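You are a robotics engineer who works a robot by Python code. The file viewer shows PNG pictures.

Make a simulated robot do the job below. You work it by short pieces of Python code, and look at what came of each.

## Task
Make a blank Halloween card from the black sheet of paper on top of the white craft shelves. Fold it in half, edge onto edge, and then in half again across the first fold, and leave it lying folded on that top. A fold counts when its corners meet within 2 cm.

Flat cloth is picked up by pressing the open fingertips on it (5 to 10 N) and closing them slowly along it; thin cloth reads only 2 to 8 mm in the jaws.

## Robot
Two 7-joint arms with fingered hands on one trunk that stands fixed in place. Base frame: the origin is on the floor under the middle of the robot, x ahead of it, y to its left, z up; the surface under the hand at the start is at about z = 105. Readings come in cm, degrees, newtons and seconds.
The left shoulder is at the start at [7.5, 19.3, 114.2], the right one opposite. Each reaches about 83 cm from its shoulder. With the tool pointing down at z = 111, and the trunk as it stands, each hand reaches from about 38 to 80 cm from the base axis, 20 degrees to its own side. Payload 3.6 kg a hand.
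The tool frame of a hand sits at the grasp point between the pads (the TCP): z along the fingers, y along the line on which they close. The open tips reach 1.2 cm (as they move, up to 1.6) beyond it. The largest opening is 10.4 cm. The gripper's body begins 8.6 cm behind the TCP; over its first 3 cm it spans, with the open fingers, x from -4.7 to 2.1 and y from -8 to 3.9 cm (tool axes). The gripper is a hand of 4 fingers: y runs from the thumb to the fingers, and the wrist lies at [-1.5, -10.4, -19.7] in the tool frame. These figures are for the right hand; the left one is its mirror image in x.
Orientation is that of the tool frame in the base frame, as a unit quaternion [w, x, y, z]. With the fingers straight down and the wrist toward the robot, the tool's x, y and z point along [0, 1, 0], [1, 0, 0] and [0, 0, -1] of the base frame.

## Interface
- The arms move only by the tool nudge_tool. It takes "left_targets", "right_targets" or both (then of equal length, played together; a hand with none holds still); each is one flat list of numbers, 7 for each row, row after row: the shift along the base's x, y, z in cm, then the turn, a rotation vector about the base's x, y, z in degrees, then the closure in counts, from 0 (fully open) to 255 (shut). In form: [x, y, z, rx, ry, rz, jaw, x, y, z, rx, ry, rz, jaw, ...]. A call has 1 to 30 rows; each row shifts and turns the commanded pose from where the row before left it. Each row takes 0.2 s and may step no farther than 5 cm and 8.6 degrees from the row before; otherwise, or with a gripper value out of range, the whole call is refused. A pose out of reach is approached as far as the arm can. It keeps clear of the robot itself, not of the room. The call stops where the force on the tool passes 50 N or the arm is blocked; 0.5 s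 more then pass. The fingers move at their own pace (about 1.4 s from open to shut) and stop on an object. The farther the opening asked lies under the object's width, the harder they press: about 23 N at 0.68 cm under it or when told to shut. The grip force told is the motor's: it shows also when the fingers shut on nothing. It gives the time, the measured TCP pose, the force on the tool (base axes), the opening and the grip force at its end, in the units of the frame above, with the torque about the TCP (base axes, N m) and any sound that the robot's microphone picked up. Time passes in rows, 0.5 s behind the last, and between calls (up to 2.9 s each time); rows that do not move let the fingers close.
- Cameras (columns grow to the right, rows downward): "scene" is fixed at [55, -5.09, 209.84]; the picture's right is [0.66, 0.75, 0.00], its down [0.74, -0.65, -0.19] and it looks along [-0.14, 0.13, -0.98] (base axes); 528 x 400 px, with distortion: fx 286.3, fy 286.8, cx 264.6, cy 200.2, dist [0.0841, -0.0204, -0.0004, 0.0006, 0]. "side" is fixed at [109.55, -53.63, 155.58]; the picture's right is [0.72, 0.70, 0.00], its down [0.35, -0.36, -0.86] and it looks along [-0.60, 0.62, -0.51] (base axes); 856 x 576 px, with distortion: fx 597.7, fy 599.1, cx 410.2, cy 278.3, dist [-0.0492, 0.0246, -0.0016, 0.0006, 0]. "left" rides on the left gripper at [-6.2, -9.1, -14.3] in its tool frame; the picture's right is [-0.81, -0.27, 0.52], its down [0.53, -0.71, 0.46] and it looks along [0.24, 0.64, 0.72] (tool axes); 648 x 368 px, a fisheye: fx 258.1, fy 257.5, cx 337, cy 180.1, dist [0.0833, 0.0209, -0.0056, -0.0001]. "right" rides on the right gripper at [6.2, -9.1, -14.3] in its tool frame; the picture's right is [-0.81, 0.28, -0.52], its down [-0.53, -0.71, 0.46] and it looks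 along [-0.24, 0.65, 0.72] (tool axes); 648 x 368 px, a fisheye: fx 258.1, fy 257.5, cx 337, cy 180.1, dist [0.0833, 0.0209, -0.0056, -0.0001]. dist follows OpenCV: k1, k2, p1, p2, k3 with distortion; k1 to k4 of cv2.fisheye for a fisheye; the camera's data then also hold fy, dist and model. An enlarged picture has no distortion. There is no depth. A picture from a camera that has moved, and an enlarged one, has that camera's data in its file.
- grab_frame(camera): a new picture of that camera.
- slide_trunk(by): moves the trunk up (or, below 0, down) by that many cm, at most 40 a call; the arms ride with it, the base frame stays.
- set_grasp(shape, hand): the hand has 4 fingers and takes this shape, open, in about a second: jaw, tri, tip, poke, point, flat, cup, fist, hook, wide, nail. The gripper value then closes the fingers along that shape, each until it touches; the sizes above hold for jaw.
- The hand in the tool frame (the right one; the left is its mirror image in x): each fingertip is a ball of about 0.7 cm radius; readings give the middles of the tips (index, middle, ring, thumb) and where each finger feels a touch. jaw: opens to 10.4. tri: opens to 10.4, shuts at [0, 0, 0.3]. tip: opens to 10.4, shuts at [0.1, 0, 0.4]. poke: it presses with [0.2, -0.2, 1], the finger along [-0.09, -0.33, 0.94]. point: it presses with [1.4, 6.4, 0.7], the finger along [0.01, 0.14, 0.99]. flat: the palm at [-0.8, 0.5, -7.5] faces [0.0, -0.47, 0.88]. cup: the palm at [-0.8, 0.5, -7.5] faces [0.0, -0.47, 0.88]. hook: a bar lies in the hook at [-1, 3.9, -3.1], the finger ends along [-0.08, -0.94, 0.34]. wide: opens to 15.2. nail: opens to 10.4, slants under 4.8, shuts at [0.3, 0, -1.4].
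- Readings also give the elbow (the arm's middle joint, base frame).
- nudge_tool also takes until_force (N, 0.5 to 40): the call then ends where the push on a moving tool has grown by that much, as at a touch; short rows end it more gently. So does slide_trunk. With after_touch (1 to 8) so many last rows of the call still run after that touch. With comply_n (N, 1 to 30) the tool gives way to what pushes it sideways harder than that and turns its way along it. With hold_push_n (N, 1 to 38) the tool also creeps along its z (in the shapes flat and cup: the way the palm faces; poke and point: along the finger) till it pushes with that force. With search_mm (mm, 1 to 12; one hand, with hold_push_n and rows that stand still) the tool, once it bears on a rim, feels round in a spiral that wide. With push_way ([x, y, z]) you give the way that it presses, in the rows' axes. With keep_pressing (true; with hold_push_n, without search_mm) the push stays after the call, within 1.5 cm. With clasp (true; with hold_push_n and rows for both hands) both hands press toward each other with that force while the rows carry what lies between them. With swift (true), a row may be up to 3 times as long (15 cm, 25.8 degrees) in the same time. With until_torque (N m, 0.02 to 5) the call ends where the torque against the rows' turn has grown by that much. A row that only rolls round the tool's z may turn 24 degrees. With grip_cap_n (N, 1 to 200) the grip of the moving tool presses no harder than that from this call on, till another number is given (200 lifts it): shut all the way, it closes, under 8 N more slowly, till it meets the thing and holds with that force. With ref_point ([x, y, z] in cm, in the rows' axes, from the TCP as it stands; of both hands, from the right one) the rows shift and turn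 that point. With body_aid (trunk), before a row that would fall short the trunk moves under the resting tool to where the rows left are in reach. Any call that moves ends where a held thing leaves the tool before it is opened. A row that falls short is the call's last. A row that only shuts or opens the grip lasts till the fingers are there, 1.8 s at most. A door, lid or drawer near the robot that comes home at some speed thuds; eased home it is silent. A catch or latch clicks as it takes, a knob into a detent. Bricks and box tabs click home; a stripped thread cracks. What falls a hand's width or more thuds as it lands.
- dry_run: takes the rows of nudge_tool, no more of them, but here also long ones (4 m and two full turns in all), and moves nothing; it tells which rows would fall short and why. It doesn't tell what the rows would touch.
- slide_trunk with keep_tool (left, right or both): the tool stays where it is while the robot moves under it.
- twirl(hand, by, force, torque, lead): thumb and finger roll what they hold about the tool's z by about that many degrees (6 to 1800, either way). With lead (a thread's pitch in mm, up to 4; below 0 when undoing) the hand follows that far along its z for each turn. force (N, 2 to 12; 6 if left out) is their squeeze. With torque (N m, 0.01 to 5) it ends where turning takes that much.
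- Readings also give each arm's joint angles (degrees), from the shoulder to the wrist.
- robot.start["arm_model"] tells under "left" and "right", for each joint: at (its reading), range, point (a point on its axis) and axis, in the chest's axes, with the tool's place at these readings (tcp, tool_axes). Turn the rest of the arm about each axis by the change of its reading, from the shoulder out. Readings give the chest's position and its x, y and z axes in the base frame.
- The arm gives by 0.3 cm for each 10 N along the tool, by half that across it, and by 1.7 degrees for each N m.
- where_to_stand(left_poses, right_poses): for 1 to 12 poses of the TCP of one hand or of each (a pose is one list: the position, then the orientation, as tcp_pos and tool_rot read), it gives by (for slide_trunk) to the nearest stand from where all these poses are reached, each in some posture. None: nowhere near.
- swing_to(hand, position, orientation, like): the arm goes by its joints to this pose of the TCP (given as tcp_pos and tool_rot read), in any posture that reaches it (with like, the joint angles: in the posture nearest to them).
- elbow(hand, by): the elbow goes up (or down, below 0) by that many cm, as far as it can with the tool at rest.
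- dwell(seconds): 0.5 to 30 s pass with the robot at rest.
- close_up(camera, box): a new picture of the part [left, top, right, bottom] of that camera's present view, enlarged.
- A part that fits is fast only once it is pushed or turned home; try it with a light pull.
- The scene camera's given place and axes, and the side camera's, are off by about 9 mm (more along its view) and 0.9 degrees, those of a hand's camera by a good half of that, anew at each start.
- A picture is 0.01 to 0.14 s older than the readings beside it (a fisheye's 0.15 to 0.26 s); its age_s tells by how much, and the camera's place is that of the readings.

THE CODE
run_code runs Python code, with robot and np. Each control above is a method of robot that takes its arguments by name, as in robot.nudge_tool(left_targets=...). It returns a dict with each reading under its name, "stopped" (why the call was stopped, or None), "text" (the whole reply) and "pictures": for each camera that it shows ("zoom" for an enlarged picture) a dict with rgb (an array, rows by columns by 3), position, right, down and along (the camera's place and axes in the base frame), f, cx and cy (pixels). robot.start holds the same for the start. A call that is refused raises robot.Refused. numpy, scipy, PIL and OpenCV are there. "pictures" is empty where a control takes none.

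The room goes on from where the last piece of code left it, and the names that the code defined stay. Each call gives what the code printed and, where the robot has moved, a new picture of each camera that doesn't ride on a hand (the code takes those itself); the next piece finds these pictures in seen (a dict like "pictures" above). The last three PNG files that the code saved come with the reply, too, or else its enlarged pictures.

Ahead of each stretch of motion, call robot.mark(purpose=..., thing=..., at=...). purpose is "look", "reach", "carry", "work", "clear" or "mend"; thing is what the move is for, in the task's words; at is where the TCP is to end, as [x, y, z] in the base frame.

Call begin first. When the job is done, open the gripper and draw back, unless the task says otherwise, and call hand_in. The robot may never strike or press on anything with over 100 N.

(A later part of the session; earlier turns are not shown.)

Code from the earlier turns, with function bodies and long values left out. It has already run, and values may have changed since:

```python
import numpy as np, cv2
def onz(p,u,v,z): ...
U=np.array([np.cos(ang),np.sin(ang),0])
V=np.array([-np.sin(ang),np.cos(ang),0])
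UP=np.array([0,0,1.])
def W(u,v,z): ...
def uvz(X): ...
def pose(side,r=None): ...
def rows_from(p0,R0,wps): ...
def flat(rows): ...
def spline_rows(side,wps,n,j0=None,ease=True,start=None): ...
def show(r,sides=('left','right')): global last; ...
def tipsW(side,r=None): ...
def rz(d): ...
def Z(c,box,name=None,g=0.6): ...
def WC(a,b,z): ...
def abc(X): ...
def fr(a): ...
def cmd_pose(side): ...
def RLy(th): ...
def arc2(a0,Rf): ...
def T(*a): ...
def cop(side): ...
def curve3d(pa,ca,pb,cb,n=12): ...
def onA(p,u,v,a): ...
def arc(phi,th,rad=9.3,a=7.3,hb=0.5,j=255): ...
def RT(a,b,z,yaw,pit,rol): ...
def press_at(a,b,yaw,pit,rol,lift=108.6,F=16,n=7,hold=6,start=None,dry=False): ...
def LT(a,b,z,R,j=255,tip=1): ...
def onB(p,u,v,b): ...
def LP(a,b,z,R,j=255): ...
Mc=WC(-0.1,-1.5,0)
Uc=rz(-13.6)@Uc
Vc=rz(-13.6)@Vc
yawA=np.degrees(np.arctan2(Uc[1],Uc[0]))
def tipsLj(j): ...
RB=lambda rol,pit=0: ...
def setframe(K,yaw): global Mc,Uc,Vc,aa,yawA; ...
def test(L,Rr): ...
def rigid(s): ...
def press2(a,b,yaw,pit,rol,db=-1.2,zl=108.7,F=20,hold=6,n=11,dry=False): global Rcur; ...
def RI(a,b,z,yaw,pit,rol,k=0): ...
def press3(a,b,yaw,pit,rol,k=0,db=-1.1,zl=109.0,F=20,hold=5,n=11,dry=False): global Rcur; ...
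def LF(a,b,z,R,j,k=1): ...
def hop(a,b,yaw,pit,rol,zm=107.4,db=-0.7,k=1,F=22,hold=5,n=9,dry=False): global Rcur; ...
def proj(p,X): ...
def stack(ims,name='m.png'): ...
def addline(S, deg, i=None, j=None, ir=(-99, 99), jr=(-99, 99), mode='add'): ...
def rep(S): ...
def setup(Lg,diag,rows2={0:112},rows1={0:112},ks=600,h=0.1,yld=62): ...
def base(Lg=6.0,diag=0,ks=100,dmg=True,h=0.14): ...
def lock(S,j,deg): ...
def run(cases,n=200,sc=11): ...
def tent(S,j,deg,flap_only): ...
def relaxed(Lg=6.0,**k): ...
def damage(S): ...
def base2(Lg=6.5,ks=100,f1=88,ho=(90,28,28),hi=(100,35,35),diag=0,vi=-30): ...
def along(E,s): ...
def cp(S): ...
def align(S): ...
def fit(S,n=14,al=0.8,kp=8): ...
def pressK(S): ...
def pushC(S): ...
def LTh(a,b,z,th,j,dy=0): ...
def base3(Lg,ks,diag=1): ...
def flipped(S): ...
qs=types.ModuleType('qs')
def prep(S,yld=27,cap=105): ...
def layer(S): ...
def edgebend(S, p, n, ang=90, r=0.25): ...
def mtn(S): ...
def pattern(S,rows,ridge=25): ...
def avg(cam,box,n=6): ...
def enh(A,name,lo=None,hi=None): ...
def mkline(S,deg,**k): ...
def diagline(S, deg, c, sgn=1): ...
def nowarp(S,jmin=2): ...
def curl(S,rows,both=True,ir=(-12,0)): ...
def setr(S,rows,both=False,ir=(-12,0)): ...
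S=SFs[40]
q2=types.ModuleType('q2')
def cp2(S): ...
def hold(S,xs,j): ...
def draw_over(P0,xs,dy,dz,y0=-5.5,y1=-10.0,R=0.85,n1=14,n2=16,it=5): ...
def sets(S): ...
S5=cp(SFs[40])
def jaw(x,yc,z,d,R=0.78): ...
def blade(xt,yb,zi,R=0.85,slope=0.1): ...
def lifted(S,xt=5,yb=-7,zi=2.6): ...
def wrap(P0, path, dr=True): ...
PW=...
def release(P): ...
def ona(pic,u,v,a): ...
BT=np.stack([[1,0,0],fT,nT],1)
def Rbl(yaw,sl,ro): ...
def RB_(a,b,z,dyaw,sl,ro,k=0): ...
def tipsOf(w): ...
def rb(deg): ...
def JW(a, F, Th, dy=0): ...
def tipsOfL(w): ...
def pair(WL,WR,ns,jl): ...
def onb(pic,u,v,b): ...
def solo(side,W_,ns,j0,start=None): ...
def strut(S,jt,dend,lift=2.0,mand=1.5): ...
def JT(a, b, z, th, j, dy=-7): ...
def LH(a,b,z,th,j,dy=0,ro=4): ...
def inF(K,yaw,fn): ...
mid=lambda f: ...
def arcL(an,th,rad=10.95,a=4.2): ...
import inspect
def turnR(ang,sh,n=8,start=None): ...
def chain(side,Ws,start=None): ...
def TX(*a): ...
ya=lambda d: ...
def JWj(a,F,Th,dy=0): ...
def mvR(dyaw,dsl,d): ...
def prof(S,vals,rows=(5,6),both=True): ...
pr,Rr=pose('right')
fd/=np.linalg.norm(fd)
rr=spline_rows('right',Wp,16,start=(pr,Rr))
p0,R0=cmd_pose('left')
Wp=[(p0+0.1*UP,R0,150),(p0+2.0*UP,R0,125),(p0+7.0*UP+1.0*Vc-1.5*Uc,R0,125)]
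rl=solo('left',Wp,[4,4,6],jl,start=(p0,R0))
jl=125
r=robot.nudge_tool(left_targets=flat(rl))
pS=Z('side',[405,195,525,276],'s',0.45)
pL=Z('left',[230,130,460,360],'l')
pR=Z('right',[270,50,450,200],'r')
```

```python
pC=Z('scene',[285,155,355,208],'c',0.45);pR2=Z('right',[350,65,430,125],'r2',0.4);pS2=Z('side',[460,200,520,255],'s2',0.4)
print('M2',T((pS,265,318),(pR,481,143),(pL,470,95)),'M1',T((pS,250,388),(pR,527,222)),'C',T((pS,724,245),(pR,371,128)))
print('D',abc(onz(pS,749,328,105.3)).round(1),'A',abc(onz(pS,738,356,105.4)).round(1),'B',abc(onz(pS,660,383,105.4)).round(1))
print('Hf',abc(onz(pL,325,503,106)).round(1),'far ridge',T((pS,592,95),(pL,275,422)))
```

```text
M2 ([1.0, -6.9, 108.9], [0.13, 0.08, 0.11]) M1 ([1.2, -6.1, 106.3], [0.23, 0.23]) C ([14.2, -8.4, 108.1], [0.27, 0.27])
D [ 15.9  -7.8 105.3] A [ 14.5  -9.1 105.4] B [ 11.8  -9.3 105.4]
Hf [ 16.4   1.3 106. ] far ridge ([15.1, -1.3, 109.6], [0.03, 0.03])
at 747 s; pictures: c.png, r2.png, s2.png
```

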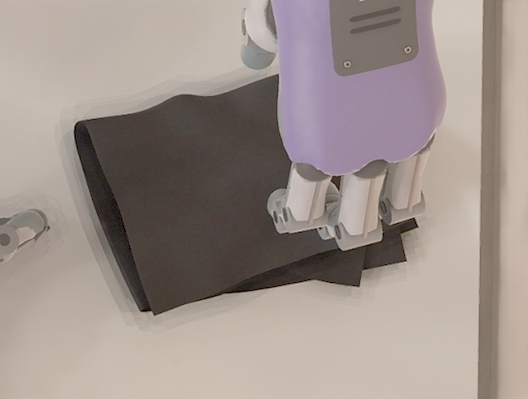

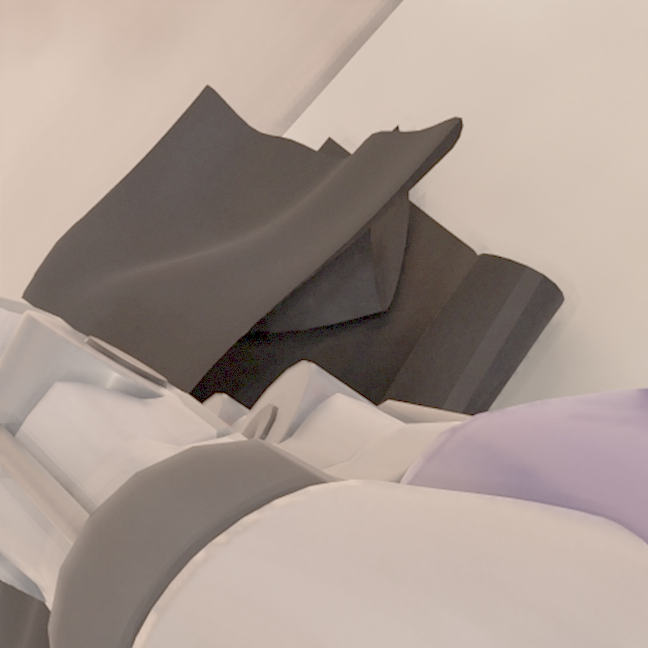

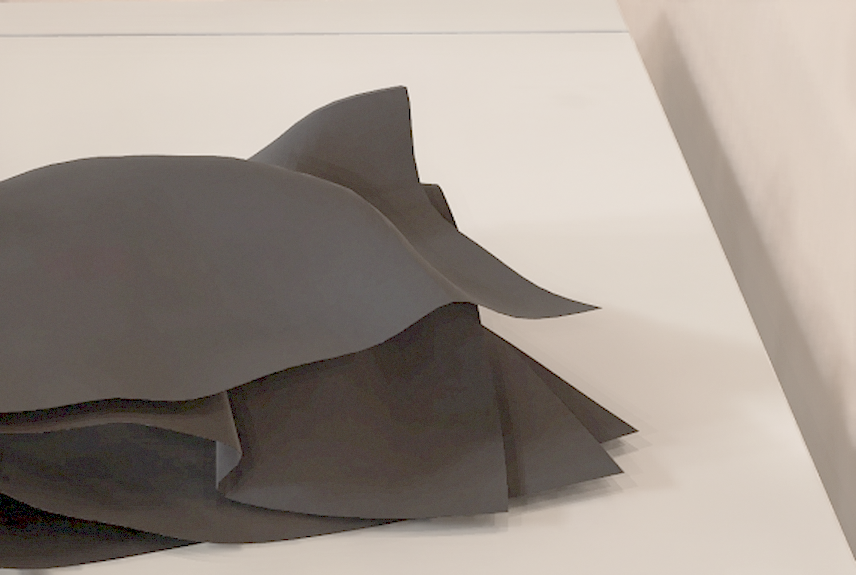

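```python
pL=Z('left',[230,120,500,368],'l')
Kb=TX((pS,95,240),(pC,75,128))[0];print('K',abc(Kb).round(1),'Ktop',T((pS,107,179),(pC,83,120)))
print('M1',T((pS,250,388),(pC,142,311)),'M2',T((pS,265,318),(pC,155,314)),'B',T((pS,660,383),(pC,359,286)),'A',T((pS,738,356),(pC,406,260)),'D',T((pS,749,328),(pC,417,227)))
Hf=onz(pL,278,460,106);print(abc(Hf).round(1))
```

```text
K [  2.4   3.3 106.4] Ktop ([2.5, 3.1, 108.3], [0.01, 0.01])
M1 ([1.3, -6.3, 106.6], [0.07, 0.07]) M2 ([1.3, -6.9, 108.8], [0.1, 0.1]) B ([11.7, -9.4, 105.5], [0.01, 0.01]) A ([14.4, -9.2, 105.5], [0.01, 0.01]) D ([15.7, -8.0, 105.4], [0.02, 0.02])
[ 15.9   1.6 106. ]
at 747 s; pictures: l.png
```

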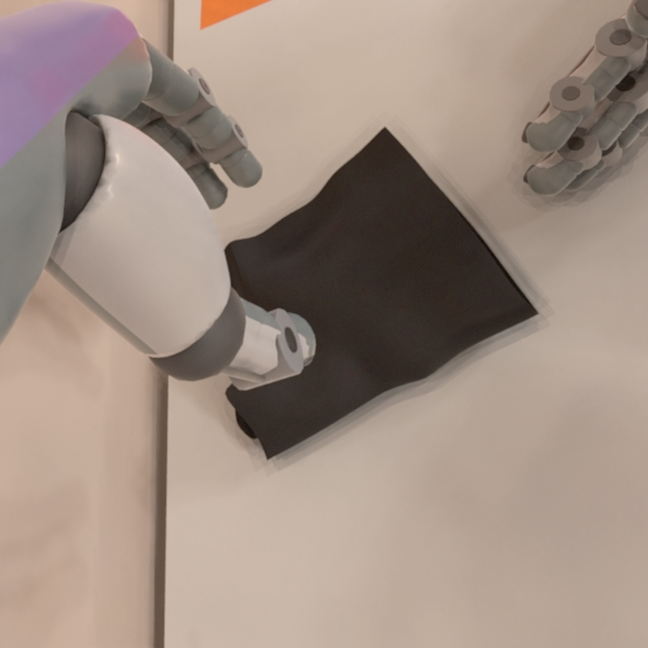

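```python
Hf=onz(pL,268,459,105.8);yw=(ya(Hf-Kb)+ya(TX((pS,749,328),(pC,417,227))[0]-TX((pS,250,388),(pC,142,311))[0]))/2
setframe(Kb,yw);print(yw,uvz(Kb),uvz(Hf))
print('K',T((pS,95,240),(pC,75,128)),'Ktop',T((pS,107,179),(pC,83,120)),'Hf',abc(Hf).round(1))
print('M1',T((pS,250,388),(pC,142,311)),'M2',T((pS,265,318),(pC,155,314)),'B',T((pS,660,383),(pC,359,286)),'A',T((pS,738,356),(pC,406,260)),'D',T((pS,749,328),(pC,417,227)),'C',T((pS,724,245),(pR,371,128)))
print('ridge closed',T((pS,172,198),(pC,118,210)),T((pS,172,198),(pC,112,195)))
print('flap crease',[ona(pS,*px,0.15) for px in ((107,179),(135,192),(165,197),(190,215),(215,252),(240,285),(265,318))])
print('far ridge',T((pS,592,95),(pL,227,392)),'wrinkle end',T((pS,628,240),(pL,228,243)))
print('hinge',[abc(onz(pL,*px,107)).round(1).tolist() for px in ((538,313),(470,348),(420,380),(385,392),(330,424),(268,459))])
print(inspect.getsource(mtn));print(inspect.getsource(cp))
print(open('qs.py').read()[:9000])
```

```text
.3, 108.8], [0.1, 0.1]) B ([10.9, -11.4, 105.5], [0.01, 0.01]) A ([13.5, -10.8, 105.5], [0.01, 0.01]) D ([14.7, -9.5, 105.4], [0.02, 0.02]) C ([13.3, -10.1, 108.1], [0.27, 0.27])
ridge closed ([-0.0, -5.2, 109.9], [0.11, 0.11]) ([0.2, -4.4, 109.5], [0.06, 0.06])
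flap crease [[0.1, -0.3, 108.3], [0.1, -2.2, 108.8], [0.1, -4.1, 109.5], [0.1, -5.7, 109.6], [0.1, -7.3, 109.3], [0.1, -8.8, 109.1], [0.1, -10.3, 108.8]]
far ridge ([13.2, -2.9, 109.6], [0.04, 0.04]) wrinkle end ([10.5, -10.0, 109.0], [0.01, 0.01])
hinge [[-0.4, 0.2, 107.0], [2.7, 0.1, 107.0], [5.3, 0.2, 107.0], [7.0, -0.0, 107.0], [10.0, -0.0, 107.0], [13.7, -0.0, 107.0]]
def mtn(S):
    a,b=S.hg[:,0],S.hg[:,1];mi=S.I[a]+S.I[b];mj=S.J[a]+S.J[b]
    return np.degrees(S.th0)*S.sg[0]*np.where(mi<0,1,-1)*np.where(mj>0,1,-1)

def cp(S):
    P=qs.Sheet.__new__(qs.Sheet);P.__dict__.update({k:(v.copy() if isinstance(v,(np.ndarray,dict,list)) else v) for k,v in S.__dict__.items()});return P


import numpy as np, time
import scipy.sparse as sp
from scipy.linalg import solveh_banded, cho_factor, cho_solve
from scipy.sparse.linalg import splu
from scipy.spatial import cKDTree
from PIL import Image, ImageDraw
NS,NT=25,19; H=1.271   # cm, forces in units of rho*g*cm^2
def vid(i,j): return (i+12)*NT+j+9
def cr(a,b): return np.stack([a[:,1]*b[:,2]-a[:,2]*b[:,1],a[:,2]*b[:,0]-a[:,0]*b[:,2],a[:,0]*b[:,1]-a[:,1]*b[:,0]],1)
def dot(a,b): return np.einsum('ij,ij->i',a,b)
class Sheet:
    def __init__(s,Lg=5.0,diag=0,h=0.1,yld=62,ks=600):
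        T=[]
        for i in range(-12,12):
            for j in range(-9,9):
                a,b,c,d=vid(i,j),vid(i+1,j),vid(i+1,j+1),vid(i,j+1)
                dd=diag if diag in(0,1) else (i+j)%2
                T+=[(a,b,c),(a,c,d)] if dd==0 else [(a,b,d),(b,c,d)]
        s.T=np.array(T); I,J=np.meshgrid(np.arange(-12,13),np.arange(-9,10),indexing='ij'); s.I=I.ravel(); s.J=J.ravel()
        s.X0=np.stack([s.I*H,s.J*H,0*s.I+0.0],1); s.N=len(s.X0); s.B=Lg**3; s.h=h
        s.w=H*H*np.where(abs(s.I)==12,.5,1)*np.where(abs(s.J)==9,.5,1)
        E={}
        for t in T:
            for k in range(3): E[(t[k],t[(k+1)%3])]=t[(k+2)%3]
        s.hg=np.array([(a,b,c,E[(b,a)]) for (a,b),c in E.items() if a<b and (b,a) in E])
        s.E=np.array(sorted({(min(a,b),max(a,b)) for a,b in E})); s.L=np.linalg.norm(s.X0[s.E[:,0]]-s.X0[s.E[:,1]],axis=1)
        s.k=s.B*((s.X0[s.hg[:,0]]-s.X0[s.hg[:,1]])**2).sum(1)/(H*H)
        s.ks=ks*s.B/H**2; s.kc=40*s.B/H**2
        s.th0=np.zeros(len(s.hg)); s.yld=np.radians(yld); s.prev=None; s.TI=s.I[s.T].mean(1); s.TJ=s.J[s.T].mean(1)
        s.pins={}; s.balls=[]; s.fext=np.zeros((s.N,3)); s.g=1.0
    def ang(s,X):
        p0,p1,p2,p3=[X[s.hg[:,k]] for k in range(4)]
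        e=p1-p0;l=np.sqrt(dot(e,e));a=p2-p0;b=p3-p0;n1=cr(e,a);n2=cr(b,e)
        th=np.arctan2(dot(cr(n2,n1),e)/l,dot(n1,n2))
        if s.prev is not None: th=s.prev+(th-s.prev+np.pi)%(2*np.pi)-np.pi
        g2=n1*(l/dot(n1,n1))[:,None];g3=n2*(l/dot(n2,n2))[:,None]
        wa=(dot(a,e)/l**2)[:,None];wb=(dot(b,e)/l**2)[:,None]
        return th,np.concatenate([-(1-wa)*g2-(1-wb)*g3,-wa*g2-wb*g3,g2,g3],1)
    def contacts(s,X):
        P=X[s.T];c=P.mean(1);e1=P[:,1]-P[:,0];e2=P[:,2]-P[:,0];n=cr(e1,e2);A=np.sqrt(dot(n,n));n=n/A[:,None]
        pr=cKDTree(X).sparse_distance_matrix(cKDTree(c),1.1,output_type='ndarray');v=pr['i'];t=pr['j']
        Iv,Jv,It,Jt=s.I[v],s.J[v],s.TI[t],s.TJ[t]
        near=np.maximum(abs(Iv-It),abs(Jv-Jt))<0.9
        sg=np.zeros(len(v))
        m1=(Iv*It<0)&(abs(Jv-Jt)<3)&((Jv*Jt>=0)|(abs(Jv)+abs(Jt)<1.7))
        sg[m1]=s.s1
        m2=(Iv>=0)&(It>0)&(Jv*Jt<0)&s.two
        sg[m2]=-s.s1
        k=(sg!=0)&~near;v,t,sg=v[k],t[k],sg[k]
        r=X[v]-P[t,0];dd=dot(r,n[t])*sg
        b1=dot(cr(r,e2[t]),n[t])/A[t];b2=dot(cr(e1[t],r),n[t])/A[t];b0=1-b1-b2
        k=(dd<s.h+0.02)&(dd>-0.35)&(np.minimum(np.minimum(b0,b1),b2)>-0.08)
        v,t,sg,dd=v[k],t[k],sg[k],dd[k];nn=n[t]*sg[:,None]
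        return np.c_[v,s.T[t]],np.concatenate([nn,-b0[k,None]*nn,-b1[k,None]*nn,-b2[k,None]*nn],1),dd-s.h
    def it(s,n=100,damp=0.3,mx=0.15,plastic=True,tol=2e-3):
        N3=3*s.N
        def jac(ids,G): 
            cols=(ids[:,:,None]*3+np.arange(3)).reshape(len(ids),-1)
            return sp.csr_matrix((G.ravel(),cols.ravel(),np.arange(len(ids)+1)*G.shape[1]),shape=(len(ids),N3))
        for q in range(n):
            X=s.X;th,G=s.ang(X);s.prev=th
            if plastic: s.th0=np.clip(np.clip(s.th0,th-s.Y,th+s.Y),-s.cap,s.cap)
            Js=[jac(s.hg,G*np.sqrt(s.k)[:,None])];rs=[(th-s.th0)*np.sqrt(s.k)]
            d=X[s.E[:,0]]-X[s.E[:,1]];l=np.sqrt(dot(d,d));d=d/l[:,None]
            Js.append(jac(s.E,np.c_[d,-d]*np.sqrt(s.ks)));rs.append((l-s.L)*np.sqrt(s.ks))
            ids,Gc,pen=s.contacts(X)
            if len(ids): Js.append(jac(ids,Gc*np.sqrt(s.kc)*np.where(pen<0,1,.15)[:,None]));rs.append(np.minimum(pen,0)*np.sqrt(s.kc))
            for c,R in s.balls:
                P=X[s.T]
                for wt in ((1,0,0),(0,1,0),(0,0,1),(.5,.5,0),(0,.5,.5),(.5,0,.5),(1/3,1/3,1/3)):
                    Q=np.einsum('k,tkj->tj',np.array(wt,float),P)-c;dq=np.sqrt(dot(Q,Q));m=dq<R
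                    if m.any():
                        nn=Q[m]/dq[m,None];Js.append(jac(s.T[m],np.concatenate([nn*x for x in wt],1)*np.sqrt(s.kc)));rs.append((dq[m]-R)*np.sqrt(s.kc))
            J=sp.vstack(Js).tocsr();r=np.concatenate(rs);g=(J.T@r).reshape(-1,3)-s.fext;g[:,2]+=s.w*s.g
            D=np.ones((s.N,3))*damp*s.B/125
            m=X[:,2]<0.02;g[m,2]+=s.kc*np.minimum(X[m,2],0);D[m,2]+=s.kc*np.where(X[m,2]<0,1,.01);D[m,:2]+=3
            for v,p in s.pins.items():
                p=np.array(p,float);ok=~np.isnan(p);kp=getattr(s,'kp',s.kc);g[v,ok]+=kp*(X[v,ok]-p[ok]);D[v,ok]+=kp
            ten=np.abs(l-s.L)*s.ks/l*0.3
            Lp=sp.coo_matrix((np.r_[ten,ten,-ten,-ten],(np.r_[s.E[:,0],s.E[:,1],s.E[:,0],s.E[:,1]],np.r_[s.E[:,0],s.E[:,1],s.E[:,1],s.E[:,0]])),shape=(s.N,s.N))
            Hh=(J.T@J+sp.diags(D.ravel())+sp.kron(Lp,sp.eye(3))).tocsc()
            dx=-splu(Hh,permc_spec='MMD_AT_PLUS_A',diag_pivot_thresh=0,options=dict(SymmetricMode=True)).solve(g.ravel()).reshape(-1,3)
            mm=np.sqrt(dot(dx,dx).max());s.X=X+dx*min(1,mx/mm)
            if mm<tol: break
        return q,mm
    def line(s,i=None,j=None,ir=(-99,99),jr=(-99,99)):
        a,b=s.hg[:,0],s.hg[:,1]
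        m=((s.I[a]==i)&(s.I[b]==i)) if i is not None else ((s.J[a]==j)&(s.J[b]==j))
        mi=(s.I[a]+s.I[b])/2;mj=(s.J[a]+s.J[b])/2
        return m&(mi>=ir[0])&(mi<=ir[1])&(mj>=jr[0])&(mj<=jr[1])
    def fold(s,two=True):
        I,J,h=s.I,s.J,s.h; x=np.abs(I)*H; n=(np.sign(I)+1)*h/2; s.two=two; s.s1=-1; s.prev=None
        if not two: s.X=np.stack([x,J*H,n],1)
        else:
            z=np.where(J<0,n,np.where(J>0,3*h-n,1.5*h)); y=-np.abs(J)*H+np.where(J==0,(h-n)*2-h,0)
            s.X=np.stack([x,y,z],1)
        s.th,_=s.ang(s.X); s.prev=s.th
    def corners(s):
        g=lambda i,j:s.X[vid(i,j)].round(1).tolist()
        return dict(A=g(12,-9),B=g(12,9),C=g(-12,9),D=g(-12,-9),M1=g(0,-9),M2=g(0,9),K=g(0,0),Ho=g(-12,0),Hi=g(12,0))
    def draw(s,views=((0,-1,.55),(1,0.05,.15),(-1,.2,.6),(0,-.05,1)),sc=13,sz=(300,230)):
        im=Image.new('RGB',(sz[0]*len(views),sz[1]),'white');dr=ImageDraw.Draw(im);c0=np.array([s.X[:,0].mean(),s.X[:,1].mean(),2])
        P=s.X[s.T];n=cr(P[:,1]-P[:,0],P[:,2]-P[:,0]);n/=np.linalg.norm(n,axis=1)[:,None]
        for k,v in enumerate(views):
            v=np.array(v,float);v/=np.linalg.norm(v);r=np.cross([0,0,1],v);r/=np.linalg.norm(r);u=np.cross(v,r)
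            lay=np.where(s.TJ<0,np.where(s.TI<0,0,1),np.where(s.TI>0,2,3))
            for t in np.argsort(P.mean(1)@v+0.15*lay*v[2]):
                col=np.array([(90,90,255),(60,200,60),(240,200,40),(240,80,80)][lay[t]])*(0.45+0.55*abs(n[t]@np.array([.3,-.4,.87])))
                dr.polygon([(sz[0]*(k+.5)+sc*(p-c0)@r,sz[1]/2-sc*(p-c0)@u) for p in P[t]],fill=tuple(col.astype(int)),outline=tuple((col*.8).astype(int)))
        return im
at 747 s; pictures: none, as the robot has not moved
```

```python
def rowsets(S,rows=range(-3,9)):
    s1,so=S.sg
    for j in rows:
        o=[int(np.degrees(so*S.th0[S.line(j=j,ir=(i-1,i))][0])) for i in range(0,-12,-1)]
        n=[int(np.degrees(-so*S.th0[S.line(j=j,ir=(i,i+1))][0])) for i in range(0,12)]
        print(j,'out',o,'in',n)
rowsets(S5);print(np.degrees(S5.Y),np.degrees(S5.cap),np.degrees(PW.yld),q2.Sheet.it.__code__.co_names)
def addrow(S,j,vo,vi=None):
    s1,so=S.sg;vi=vo if vi is None else vi
    for k in range(12):
        S.th0[S.line(j=j,ir=(-k-1,-k))]+=so*np.radians(vo[k]);S.th0[S.line(j=j,ir=(k,k+1))]-=so*np.radians(vi[k])
    return S
def prof2(S):
    X=S.X;K=X[qs.vid(0,-1)]
    f=lambda i:[X[qs.vid(i,j)][1:].round(1).tolist() for j in (-1,1,3,5,7,9)]
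    print('   closed',f(0));print('   mid out',f(-6));print('   far out',f(-12));print('   far in',f(12))
S=prof(S5,[60]*7+[45,25,0,0,0]);S=addrow(S,2,[-15]*5+[-8]*2+[0]*5);S=addrow(S,1,[-15]*8+[0]*4)
run([('a',S)],n=220);prof2(S);SA=S
```

```text
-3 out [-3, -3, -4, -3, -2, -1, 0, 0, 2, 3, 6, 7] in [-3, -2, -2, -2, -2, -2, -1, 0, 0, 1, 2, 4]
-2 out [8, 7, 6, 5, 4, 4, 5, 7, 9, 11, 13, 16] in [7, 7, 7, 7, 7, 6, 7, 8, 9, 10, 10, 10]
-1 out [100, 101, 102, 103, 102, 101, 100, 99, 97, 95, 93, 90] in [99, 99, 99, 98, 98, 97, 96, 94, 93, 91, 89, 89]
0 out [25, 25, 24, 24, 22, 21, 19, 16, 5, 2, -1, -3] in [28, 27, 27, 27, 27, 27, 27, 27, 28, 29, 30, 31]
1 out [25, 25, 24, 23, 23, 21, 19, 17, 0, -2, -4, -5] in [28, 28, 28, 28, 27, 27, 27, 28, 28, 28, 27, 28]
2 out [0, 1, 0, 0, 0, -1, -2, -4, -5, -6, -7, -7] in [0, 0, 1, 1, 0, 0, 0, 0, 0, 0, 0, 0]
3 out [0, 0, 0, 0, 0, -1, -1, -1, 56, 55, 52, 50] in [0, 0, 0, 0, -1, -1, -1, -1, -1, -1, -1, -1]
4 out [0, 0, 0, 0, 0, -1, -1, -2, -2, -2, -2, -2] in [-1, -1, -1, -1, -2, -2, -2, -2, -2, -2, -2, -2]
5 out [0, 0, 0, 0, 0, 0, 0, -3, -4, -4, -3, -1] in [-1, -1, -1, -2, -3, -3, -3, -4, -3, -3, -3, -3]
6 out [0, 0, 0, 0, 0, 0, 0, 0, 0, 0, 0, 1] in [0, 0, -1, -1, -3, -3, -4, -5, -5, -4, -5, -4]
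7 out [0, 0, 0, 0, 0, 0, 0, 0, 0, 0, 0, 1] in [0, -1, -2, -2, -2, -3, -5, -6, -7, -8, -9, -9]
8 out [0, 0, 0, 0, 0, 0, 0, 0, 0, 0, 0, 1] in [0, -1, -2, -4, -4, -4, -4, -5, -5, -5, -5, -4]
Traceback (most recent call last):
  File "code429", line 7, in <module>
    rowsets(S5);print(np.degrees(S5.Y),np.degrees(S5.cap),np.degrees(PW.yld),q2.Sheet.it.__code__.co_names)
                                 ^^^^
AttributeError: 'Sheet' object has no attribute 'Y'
at 747 s; pictures: none, as the robot has not moved
```

```python
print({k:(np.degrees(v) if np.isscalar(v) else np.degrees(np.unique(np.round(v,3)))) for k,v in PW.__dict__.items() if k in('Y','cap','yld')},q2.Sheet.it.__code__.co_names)
def addrow(S,j,vo,vi=None):
    s1,so=S.sg;vi=vo if vi is None else vi
    for k in range(12):
        S.th0[S.line(j=j,ir=(-k-1,-k))]+=so*np.radians(vo[k]);S.th0[S.line(j=j,ir=(k,k+1))]-=so*np.radians(vi[k])
    return S
def prof2(S):
    X=S.X
    f=lambda i:[X[qs.vid(i,j)][1:].round(1).tolist() for j in (-1,1,3,5,7,9)]
    print('   closed',f(0));print('   mid out',f(-6));print('   far out',f(-12));print('   far in',f(12))
S=prof(S5,[60]*7+[45,25,0,0,0]);S=addrow(S,2,[-15]*5+[-8]*2+[0]*5);S=addrow(S,1,[-15]*8+[0]*4)
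run([('a',S)],n=220);prof2(S);SA=S
```

```text
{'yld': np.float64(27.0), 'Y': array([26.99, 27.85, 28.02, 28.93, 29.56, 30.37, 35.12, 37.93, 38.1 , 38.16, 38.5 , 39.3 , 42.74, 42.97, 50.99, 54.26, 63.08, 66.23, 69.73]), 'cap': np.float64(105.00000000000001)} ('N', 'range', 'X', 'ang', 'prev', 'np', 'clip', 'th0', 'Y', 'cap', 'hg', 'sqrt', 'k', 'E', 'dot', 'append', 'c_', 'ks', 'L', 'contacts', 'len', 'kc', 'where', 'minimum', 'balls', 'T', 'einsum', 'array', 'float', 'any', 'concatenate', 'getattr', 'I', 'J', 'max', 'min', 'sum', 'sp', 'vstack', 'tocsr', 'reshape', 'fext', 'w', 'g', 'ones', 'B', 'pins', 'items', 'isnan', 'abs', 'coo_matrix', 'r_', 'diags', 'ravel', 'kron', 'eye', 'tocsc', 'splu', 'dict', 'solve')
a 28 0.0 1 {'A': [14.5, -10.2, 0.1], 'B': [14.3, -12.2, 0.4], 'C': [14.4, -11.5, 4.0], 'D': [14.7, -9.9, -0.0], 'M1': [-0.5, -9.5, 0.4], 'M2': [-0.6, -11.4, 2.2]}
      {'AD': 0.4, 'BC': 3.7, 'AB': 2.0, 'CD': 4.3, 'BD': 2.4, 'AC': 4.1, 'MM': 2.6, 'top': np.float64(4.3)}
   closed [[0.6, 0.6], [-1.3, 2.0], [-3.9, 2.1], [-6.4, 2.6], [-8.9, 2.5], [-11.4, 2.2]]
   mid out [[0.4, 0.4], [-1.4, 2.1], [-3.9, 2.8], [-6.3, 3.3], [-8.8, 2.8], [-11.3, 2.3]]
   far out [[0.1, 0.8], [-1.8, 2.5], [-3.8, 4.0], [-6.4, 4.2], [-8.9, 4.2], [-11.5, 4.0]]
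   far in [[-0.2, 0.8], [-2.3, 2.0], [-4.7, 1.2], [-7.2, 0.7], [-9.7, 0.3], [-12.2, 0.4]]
at 747 s; pictures: m.png
```

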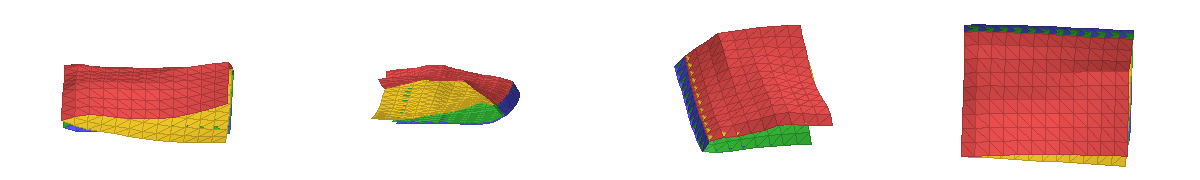

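```python
print(yawA,uvz(Mc),uvz(WC(14.7,0,0)),uvz(WC(14.7,-9.5,0)))
print('base crease',[ona(pS,*px,-0.1) for px in ((96,250),(110,280),(150,315),(200,352),(250,388))])
print('A bulge',[onb(pS,*px,-9.8) for px in ((270,370),(300,365),(350,378),(400,393),(450,403))])
print('inner edge',[onb(pS,*px,-10.6) for px in ((300,328),(350,326),(400,322),(450,332),(465,338),(463,370),(550,387))])
for ro,sl in ((8,12),(15,12),(30,12),(45,10),(65,10)):
    print(ro,tipsOf(RB_(3,-4,107.8,0,sl,ro,0)))
print(abc(tipsW('right')).round(1),abc(tipsW('left')).round(1))
```

```text
65.83736031588845 [12.25  6.4   0.  ] [ 7.58 20.34  0.  ] [16.59 23.36  0.  ]
base crease [[-0.1, -0.2, 106.3], [-0.1, -1.2, 105.8], [-0.1, -3.9, 106.0], [-0.1, -7.0, 106.4], [-0.1, -10.1, 106.8]]
A bulge [[0.6, -9.8, 107.1], [1.4, -9.8, 107.1], [2.8, -9.8, 106.4], [4.3, -9.8, 105.7], [5.7, -9.8, 105.1]]
inner edge [[1.0, -10.6, 108.6], [2.3, -10.6, 108.3], [3.7, -10.6, 108.2], [5.2, -10.6, 107.6], [5.6, -10.6, 107.4], [5.6, -10.6, 106.5], [8.1, -10.6, 105.5]]
8 [[3.0, -4.0, 107.8], [4.1, -6.3, 107.3], [3.0, -8.3, 107.1], [-1.6, -0.3, 109.2]]
15 [[3.0, -4.0, 107.8], [4.0, -6.2, 107.1], [2.9, -8.2, 106.6], [-1.5, -0.4, 109.6]]
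30 [[3.0, -4.0, 107.8], [3.9, -6.0, 106.5], [2.7, -7.7, 105.6], [-1.3, -0.8, 110.5]]
45 [[3.0, -4.0, 107.8], [3.9, -5.7, 106.1], [2.6, -7.0, 104.7], [-1.2, -1.3, 111.1]]
65 [[3.0, -4.0, 107.8], [3.8, -5.1, 105.6], [2.4, -5.8, 103.9], [-1.1, -2.4, 111.9]]
[[ -4.1  -4.9 110.6]
 [ -3.4  -4.4 108.1]
 [ -4.8  -4.3 106.2]
 [ -8.1  -4.9 114.2]] [[  6.1  -8.1 116. ]
 [  7.8  -8.2 115.9]
 [  9.5  -8.3 116.3]
 [  7.1  -1.4 116.5]]
at 747 s; pictures: none, as the robot has not moved
```

```python
def clrL(w):
    pts={'wrist':[1.5,-10.4,-19.7],'body1':[4.7,3.9,-8.6],'body2':[4.7,3.9,-11.6],'pip':[3.8,(11.9-10.4*w[2]/255)/2+2.8,-4.2],'body3':[4.7,-8,-11.6]}
    return {k:round(float(uvz(w[0]+w[1]@np.array(v))[1]),1) for k,v in pts.items()}
for dy,j in ((6,135),(14,135),(14,90),(20,90),(14,50)):
    w=LH(16.0,-1.3,1.3,96,j,dy,5);print(dy,j,tipsOfL(w),clrL(w),robot.dry_run(left_targets=flat(chain('left',[w])))['text'][:40].replace('\n',' '))
w=inF(W(13.8,6.7,0),62.5,lambda:LH(13.2,-1.4,1.3,96,135,6,5));print('earlier',clrL(w))
WR=[RB_(-2.6,-4.6,109.3,-3,11,45,0),RB_(-1.9,-4.3,107.9,-2,12,10,0),RB_(2.8,-4.3,107.8,-2,12,12,0),RB_(5.5,-4.8,108.9,-2,10,35,0),RB_(8.2,-5.2,109.8,-2,9,55,0)]
for w in WR: print(tipsOf(w))
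print(robot.dry_run(right_targets=flat(chain('right',WR)))['text'][:300])
```

```text
6 135 [[16.0, -1.3, 106.3], [17.7, -1.1, 106.1], [19.4, -1.1, 106.3], [16.0, 5.1, 107.1]] {'wrist': 20.9, 'body1': 28.2, 'body2': 28.6, 'pip': 27.7, 'body3': 23.8} every row is in reach left fingertips at
14 135 [[16.0, -1.3, 106.3], [17.6, -0.9, 106.1], [19.3, -0.6, 106.3], [15.1, 5.0, 107.1]] {'wrist': 19.4, 'body1': 28.1, 'body2': 28.5, 'pip': 27.8, 'body3': 22.2} every row is in reach left fingertips at
14 90 [[16.0, -1.3, 106.3], [17.6, -0.9, 106.1], [19.3, -0.6, 106.3], [14.7, 6.8, 107.4]] {'wrist': 18.9, 'body1': 27.6, 'body2': 28.0, 'pip': 27.8, 'body3': 21.7} every row is in reach left fingertips at
20 90 [[16.0, -1.3, 106.3], [17.6, -0.7, 106.1], [19.3, -0.3, 106.3], [13.9, 6.6, 107.5]] {'wrist': 17.7, 'body1': 27.3, 'body2': 27.8, 'pip': 27.8, 'body3': 20.5} every row is in reach left fingertips at
14 50 [[16.0, -1.3, 106.3], [17.6, -0.9, 106.1], [19.3, -0.6, 106.3], [14.3, 8.4, 107.6]] {'wrist': 18.5, 'body1': 27.2, 'body2': 27.6, 'pip': 27.8, 'body3': 21.3} every row is in reach left fingertips at
earlier {'wrist': 19.4, 'body1': 26.1, 'body2': 26.4, 'pip': 25.4, 'body3': 22.3}
[[-2.6, -4.6, 109.3], [-1.8, -6.3, 107.6], [-3.2, -7.6, 106.2], [-6.6, -1.7, 112.7]]
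[[-1.9, -4.3, 107.9], [-0.9, -6.6, 107.4], [-2.1, -8.5, 107.1], [-6.3, -0.5, 109.4]]
[[2.8, -4.3, 107.8], [3.8, -6.6, 107.2], [2.6, -8.5, 106.8], [-1.6, -0.5, 109.4]]
[[5.5, -4.8, 108.9], [6.4, -6.8, 107.5], [5.1, -8.3, 106.4], [1.3, -1.6, 111.7]]
[[8.2, -5.2, 109.8], [9.0, -6.6, 107.8], [7.7, -7.6, 106.2], [4.1, -2.9, 113.5]]
every row is in reach
right fingertips at the last pose, as now bent (base frame): [[47.9, 27.5, 110.1], [49.0, 27.7, 107.7], [49.6, 26.1, 106.2], [44.7, 24.5, 113.2]]
at 747 s; pictures: scene, side
```

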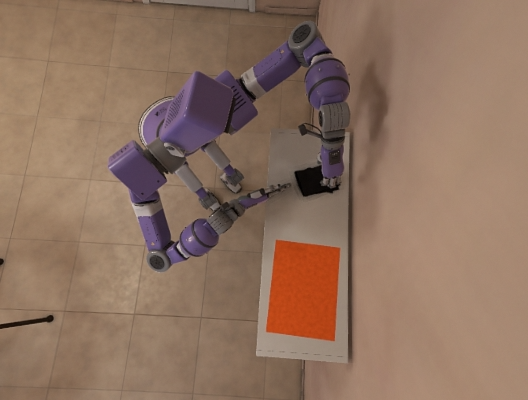

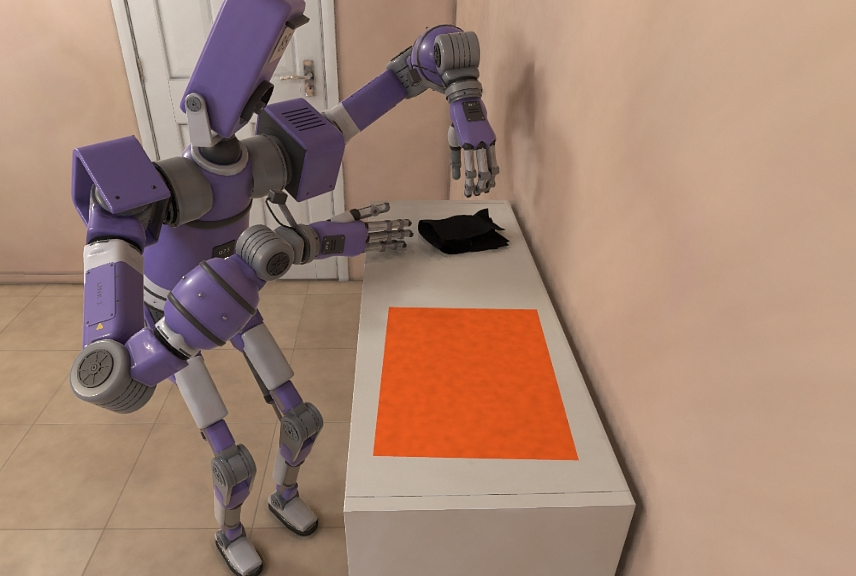

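```python
WR=[RB_(-3.0,-4.2,109.4,-3,11,42,0),RB_(-2.2,-3.7,108.1,-2,11,4,0)]
W2=[RB_(2.9,-3.7,107.9,-2,11,4,0)]
W3=[RB_(3.3,-3.9,107.3,-2,12,20,0),RB_(-0.7,-3.9,107.3,-2,12,20,0)]
for w in WR+W2+W3: print(tipsOf(w))
rr=spline_rows('right',WR,13,start=cmd_pose('right'));rr2=spline_rows('right',W2,8,start=WR[-1][:2])
print(robot.dry_run(right_targets=flat(rr+rr2+rows_from(W2[-1][0],W2[-1][1],W3)))['text'][:300])
robot.mark(purpose='mend',thing='folded black card',at=[float(x) for x in W2[-1][0]])
r=robot.nudge_tool(right_targets=flat(rr),until_force=6);show(r,('right',));print(abc(tipsW('right')).round(1))
pS=Z('side',[385,195,515,283],'s',0.45);pR=Z('right',[240,20,480,210],'r')
```

```text
[[-3.0, -4.2, 109.4], [-2.2, -6.0, 107.8], [-3.6, -7.3, 106.5], [-7.1, -1.2, 112.7]]
[[-2.2, -3.7, 108.1], [-1.2, -6.0, 107.8], [-2.3, -8.0, 107.7], [-6.7, 0.1, 109.2]]
[[2.9, -3.7, 107.9], [3.9, -6.0, 107.6], [2.8, -8.0, 107.5], [-1.6, 0.1, 109.0]]
[[3.3, -3.9, 107.3], [4.2, -6.1, 106.4], [3.0, -7.9, 105.8], [-1.0, -0.3, 109.4]]
[[-0.7, -3.9, 107.3], [0.2, -6.1, 106.4], [-1.0, -7.9, 105.8], [-5.0, -0.3, 109.4]]
every row is in reach
right fingertips at the last pose, as now bent (base frame): [[43.0, 20.0, 107.7], [45.1, 19.8, 106.2], [46.4, 18.0, 105.7], [38.7, 17.4, 109.6]]
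t 751.9 stopped None
right tcp uvz [ 19.67  -2.16 103.25] F [0.2, -0.2, -0.9] T [0.02, 0.02, 0.01] gap 0.0 grip 0.1 q [107.2, 28.1, -67.1, 129.6, -118.0, 64.3, -140.0] elbow [ 46.16 -35.67 108.96]
   tips [[16.53, 5.72, 108.57], [18.42, 7.32, 107.67], [20.74, 6.91, 107.7], [15.04, 0.68, 109.69]]
  | right joints allow a turn about the tool's z of: [330.0, -20.0]
  | chest position: [5.75, -0.11, 115.27]
[[ -2.   -3.8 108.6]
 [ -1.1  -6.1 107.7]
 [ -2.2  -8.2 107.7]
 [ -6.3  -0.8 109.7]]
at 752 s; pictures: scene, side, s.png, r.png
```

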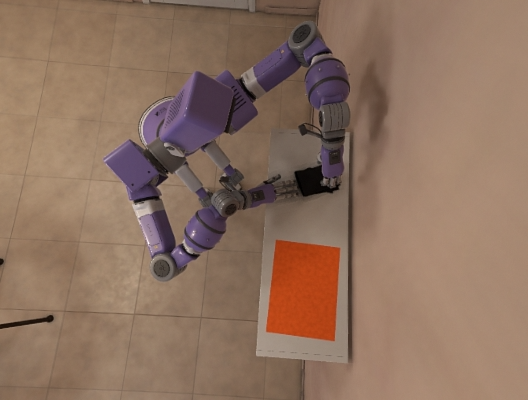

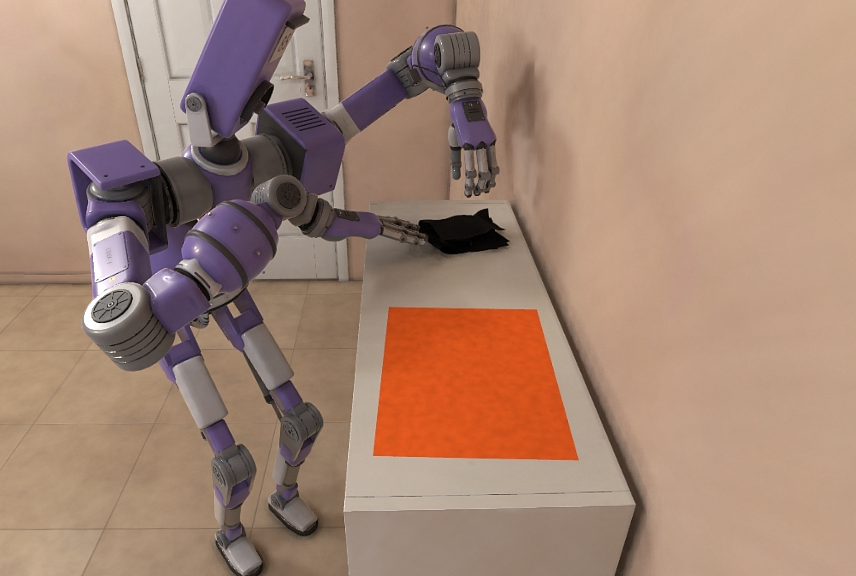

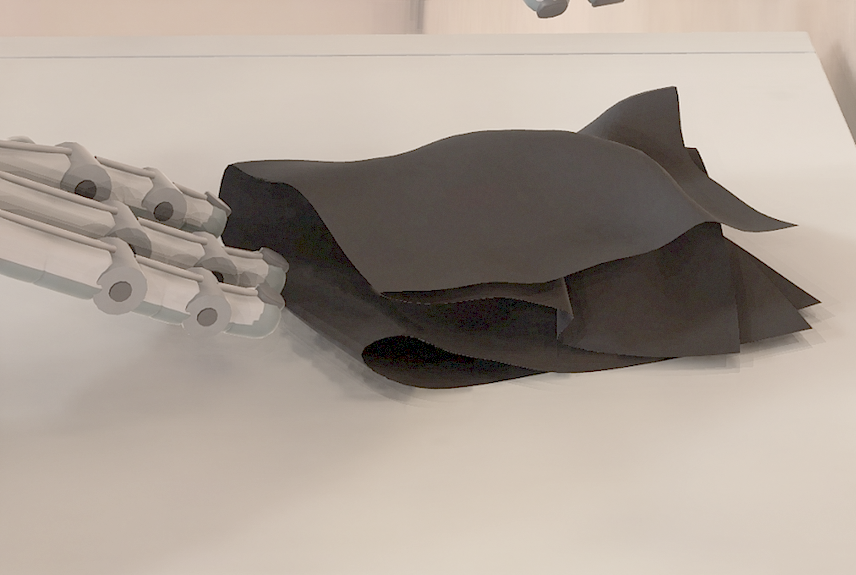

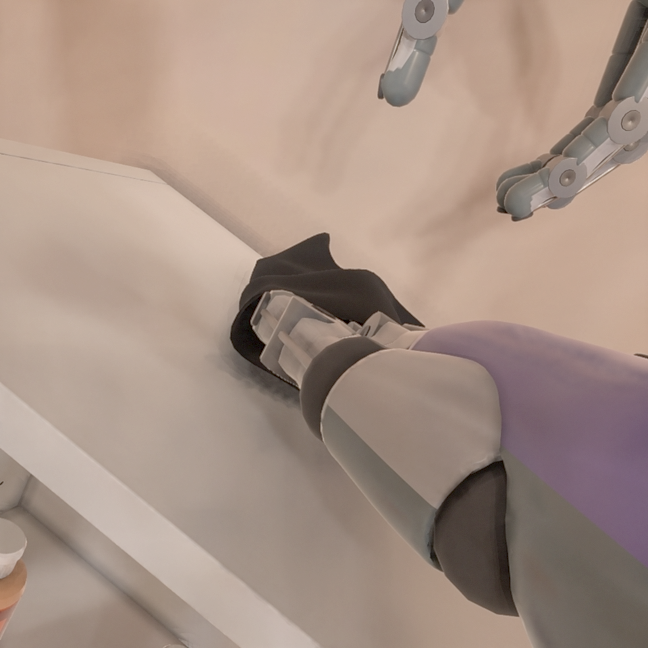

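```python
W2=[RB_(-1.2,-3.7,107.55,-2,11,-3,0),RB_(2.8,-3.7,106.95,-2,11,-1,0)]
for w in W2: print(tipsOf(w))
rr2=solo('right',W2,[3,7],0)
print(robot.dry_run(right_targets=flat(rr2))['text'][:200])
r=robot.nudge_tool(right_targets=flat(rr2),until_force=5);show(r,('right',));print(abc(tipsW('right')).round(1))
pS=Z('side',[385,195,515,283],'s',0.45);pL=Z('left',[230,120,500,368],'l');pC=Z('scene',[275,150,355,210],'c')
```

```text
[[-1.2, -3.7, 107.6], [-0.1, -6.0, 107.5], [-1.2, -8.0, 107.7], [-5.8, 0.1, 108.2]]
[[2.8, -3.7, 107.0], [3.9, -6.0, 106.9], [2.8, -8.0, 106.9], [-1.8, 0.1, 107.7]]
every row is in reach
right fingertips at the last pose, as now bent (base frame): [[44.1, 23.3, 107.3], [46.6, 23.1, 106.6], [48.0, 21.4, 106.8], [39.5, 20.6, 108.2]]
t 754.5 stopped None
right tcp uvz [ 18.45   2.59 102.02] F [0.1, -0.6, -0.3] T [0.01, 0.01, 0.01] gap 0.0 grip 0.0 q [108.4, 19.5, -71.2, 121.3, -124.1, 64.4, -142.2] elbow [ 43.7  -31.   108.98]
   tips [[14.78, 10.33, 107.2], [16.8, 11.79, 106.34], [19.03, 11.6, 106.7], [13.28, 5.26, 108.11]]
  | right joints allow a turn about the tool's z of: [330.0, -20.0]
  | chest position: [5.76, -0.11, 115.27]
[[  2.9  -3.6 107.2]
 [  3.7  -6.  106.3]
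 [  2.8  -8.1 106.7]
 [ -1.4  -0.6 108.1]]
at 755 s; pictures: scene, side, s.png, l.png, c.png
```

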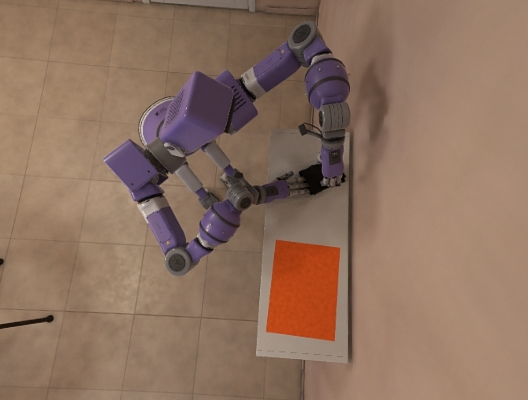

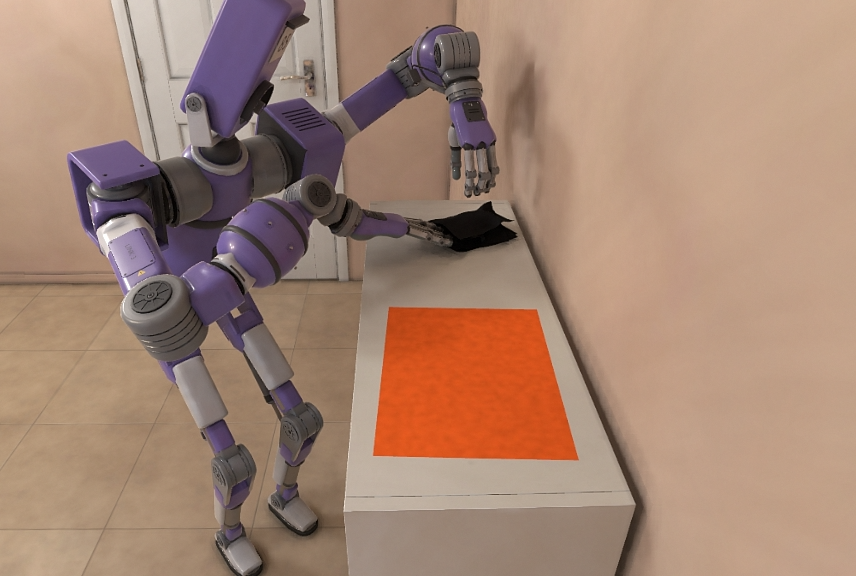

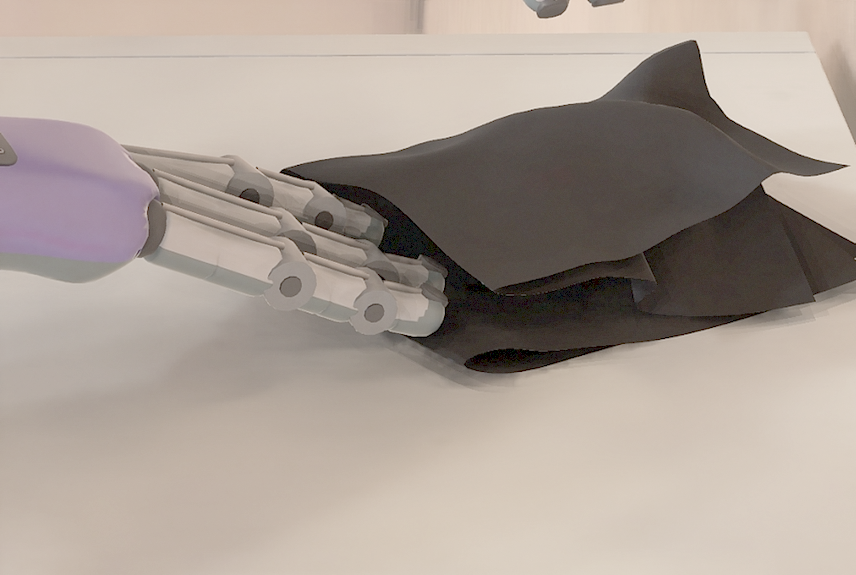

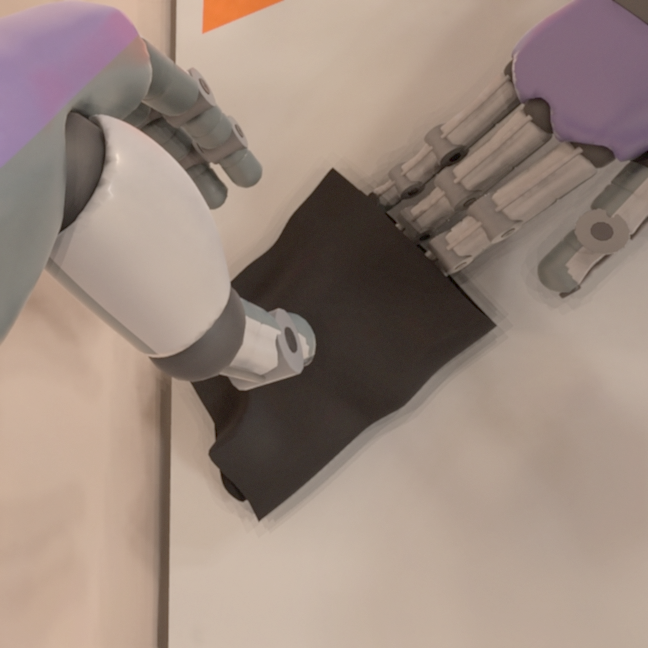

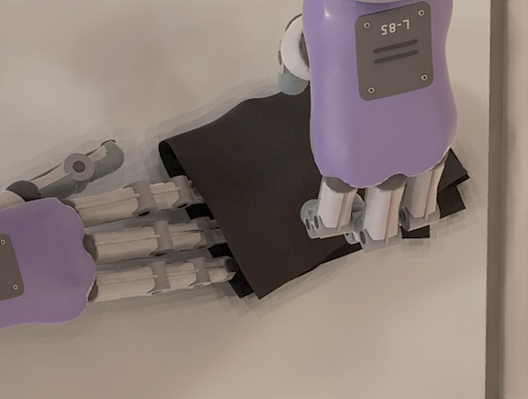

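```python
d=-6.0*V+0.5*U
rows=[0,0,-0.15,0,0,0,0]*4+[0,0,0,0,0,0,0]*2+(list(d/10)+[0,0,0,0])*10
print(robot.dry_run(right_targets=rows)['text'][:200])
robot.mark(purpose='mend',thing='folded black card',at=[float(x) for x in pose('right')[0]+d-0.6*UP])
r=robot.nudge_tool(right_targets=rows[:42],hold_push_n=2.5,push_way=[0,0,-1],keep_pressing=True);show(r,('right',));print(abc(tipsW('right')).round(1))
pS=Z('side',[385,195,515,283],'s',0.45);pC=Z('scene',[275,150,355,210],'c')
```

```text
every row is in reach
right fingertips at the last pose, as now bent (base frame): [[40.4, 18.6, 106.7], [42.9, 18.4, 106.0], [44.3, 16.7, 106.2], [35.8, 15.9, 107.6]]
t 756.3 stopped None
right tcp uvz [ 18.38   2.58 100.86] F [-0.4, -0.6, 0.4] T [0.02, -0.01, -0.02] gap 0.0 grip 0.0 q [107.1, 19.9, -72.2, 121.7, -125.8, 63.6, -142.2] elbow [ 44.06 -31.45 108.38]
   tips [[14.72, 10.32, 106.05], [16.64, 12.0, 105.97], [19.09, 11.64, 105.52], [13.22, 5.24, 106.96]]
  | left_mean force: [-0.14, 0.09, 0.02]
  | right_mean force: [0.11, -0.06, 1.13]
  | right_still pressing with: 2.5
  | right joints allow a turn about the tool's z of: [330.0, -20.0]
  | chest position: [5.76, -0.11, 115.27]
[[  2.9  -3.6 106.1]
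 [  3.9  -5.9 106. ]
 [  2.8  -8.1 105.5]
 [ -1.4  -0.5 107. ]]
at 757 s; pictures: scene, side, s.png, c.png
```

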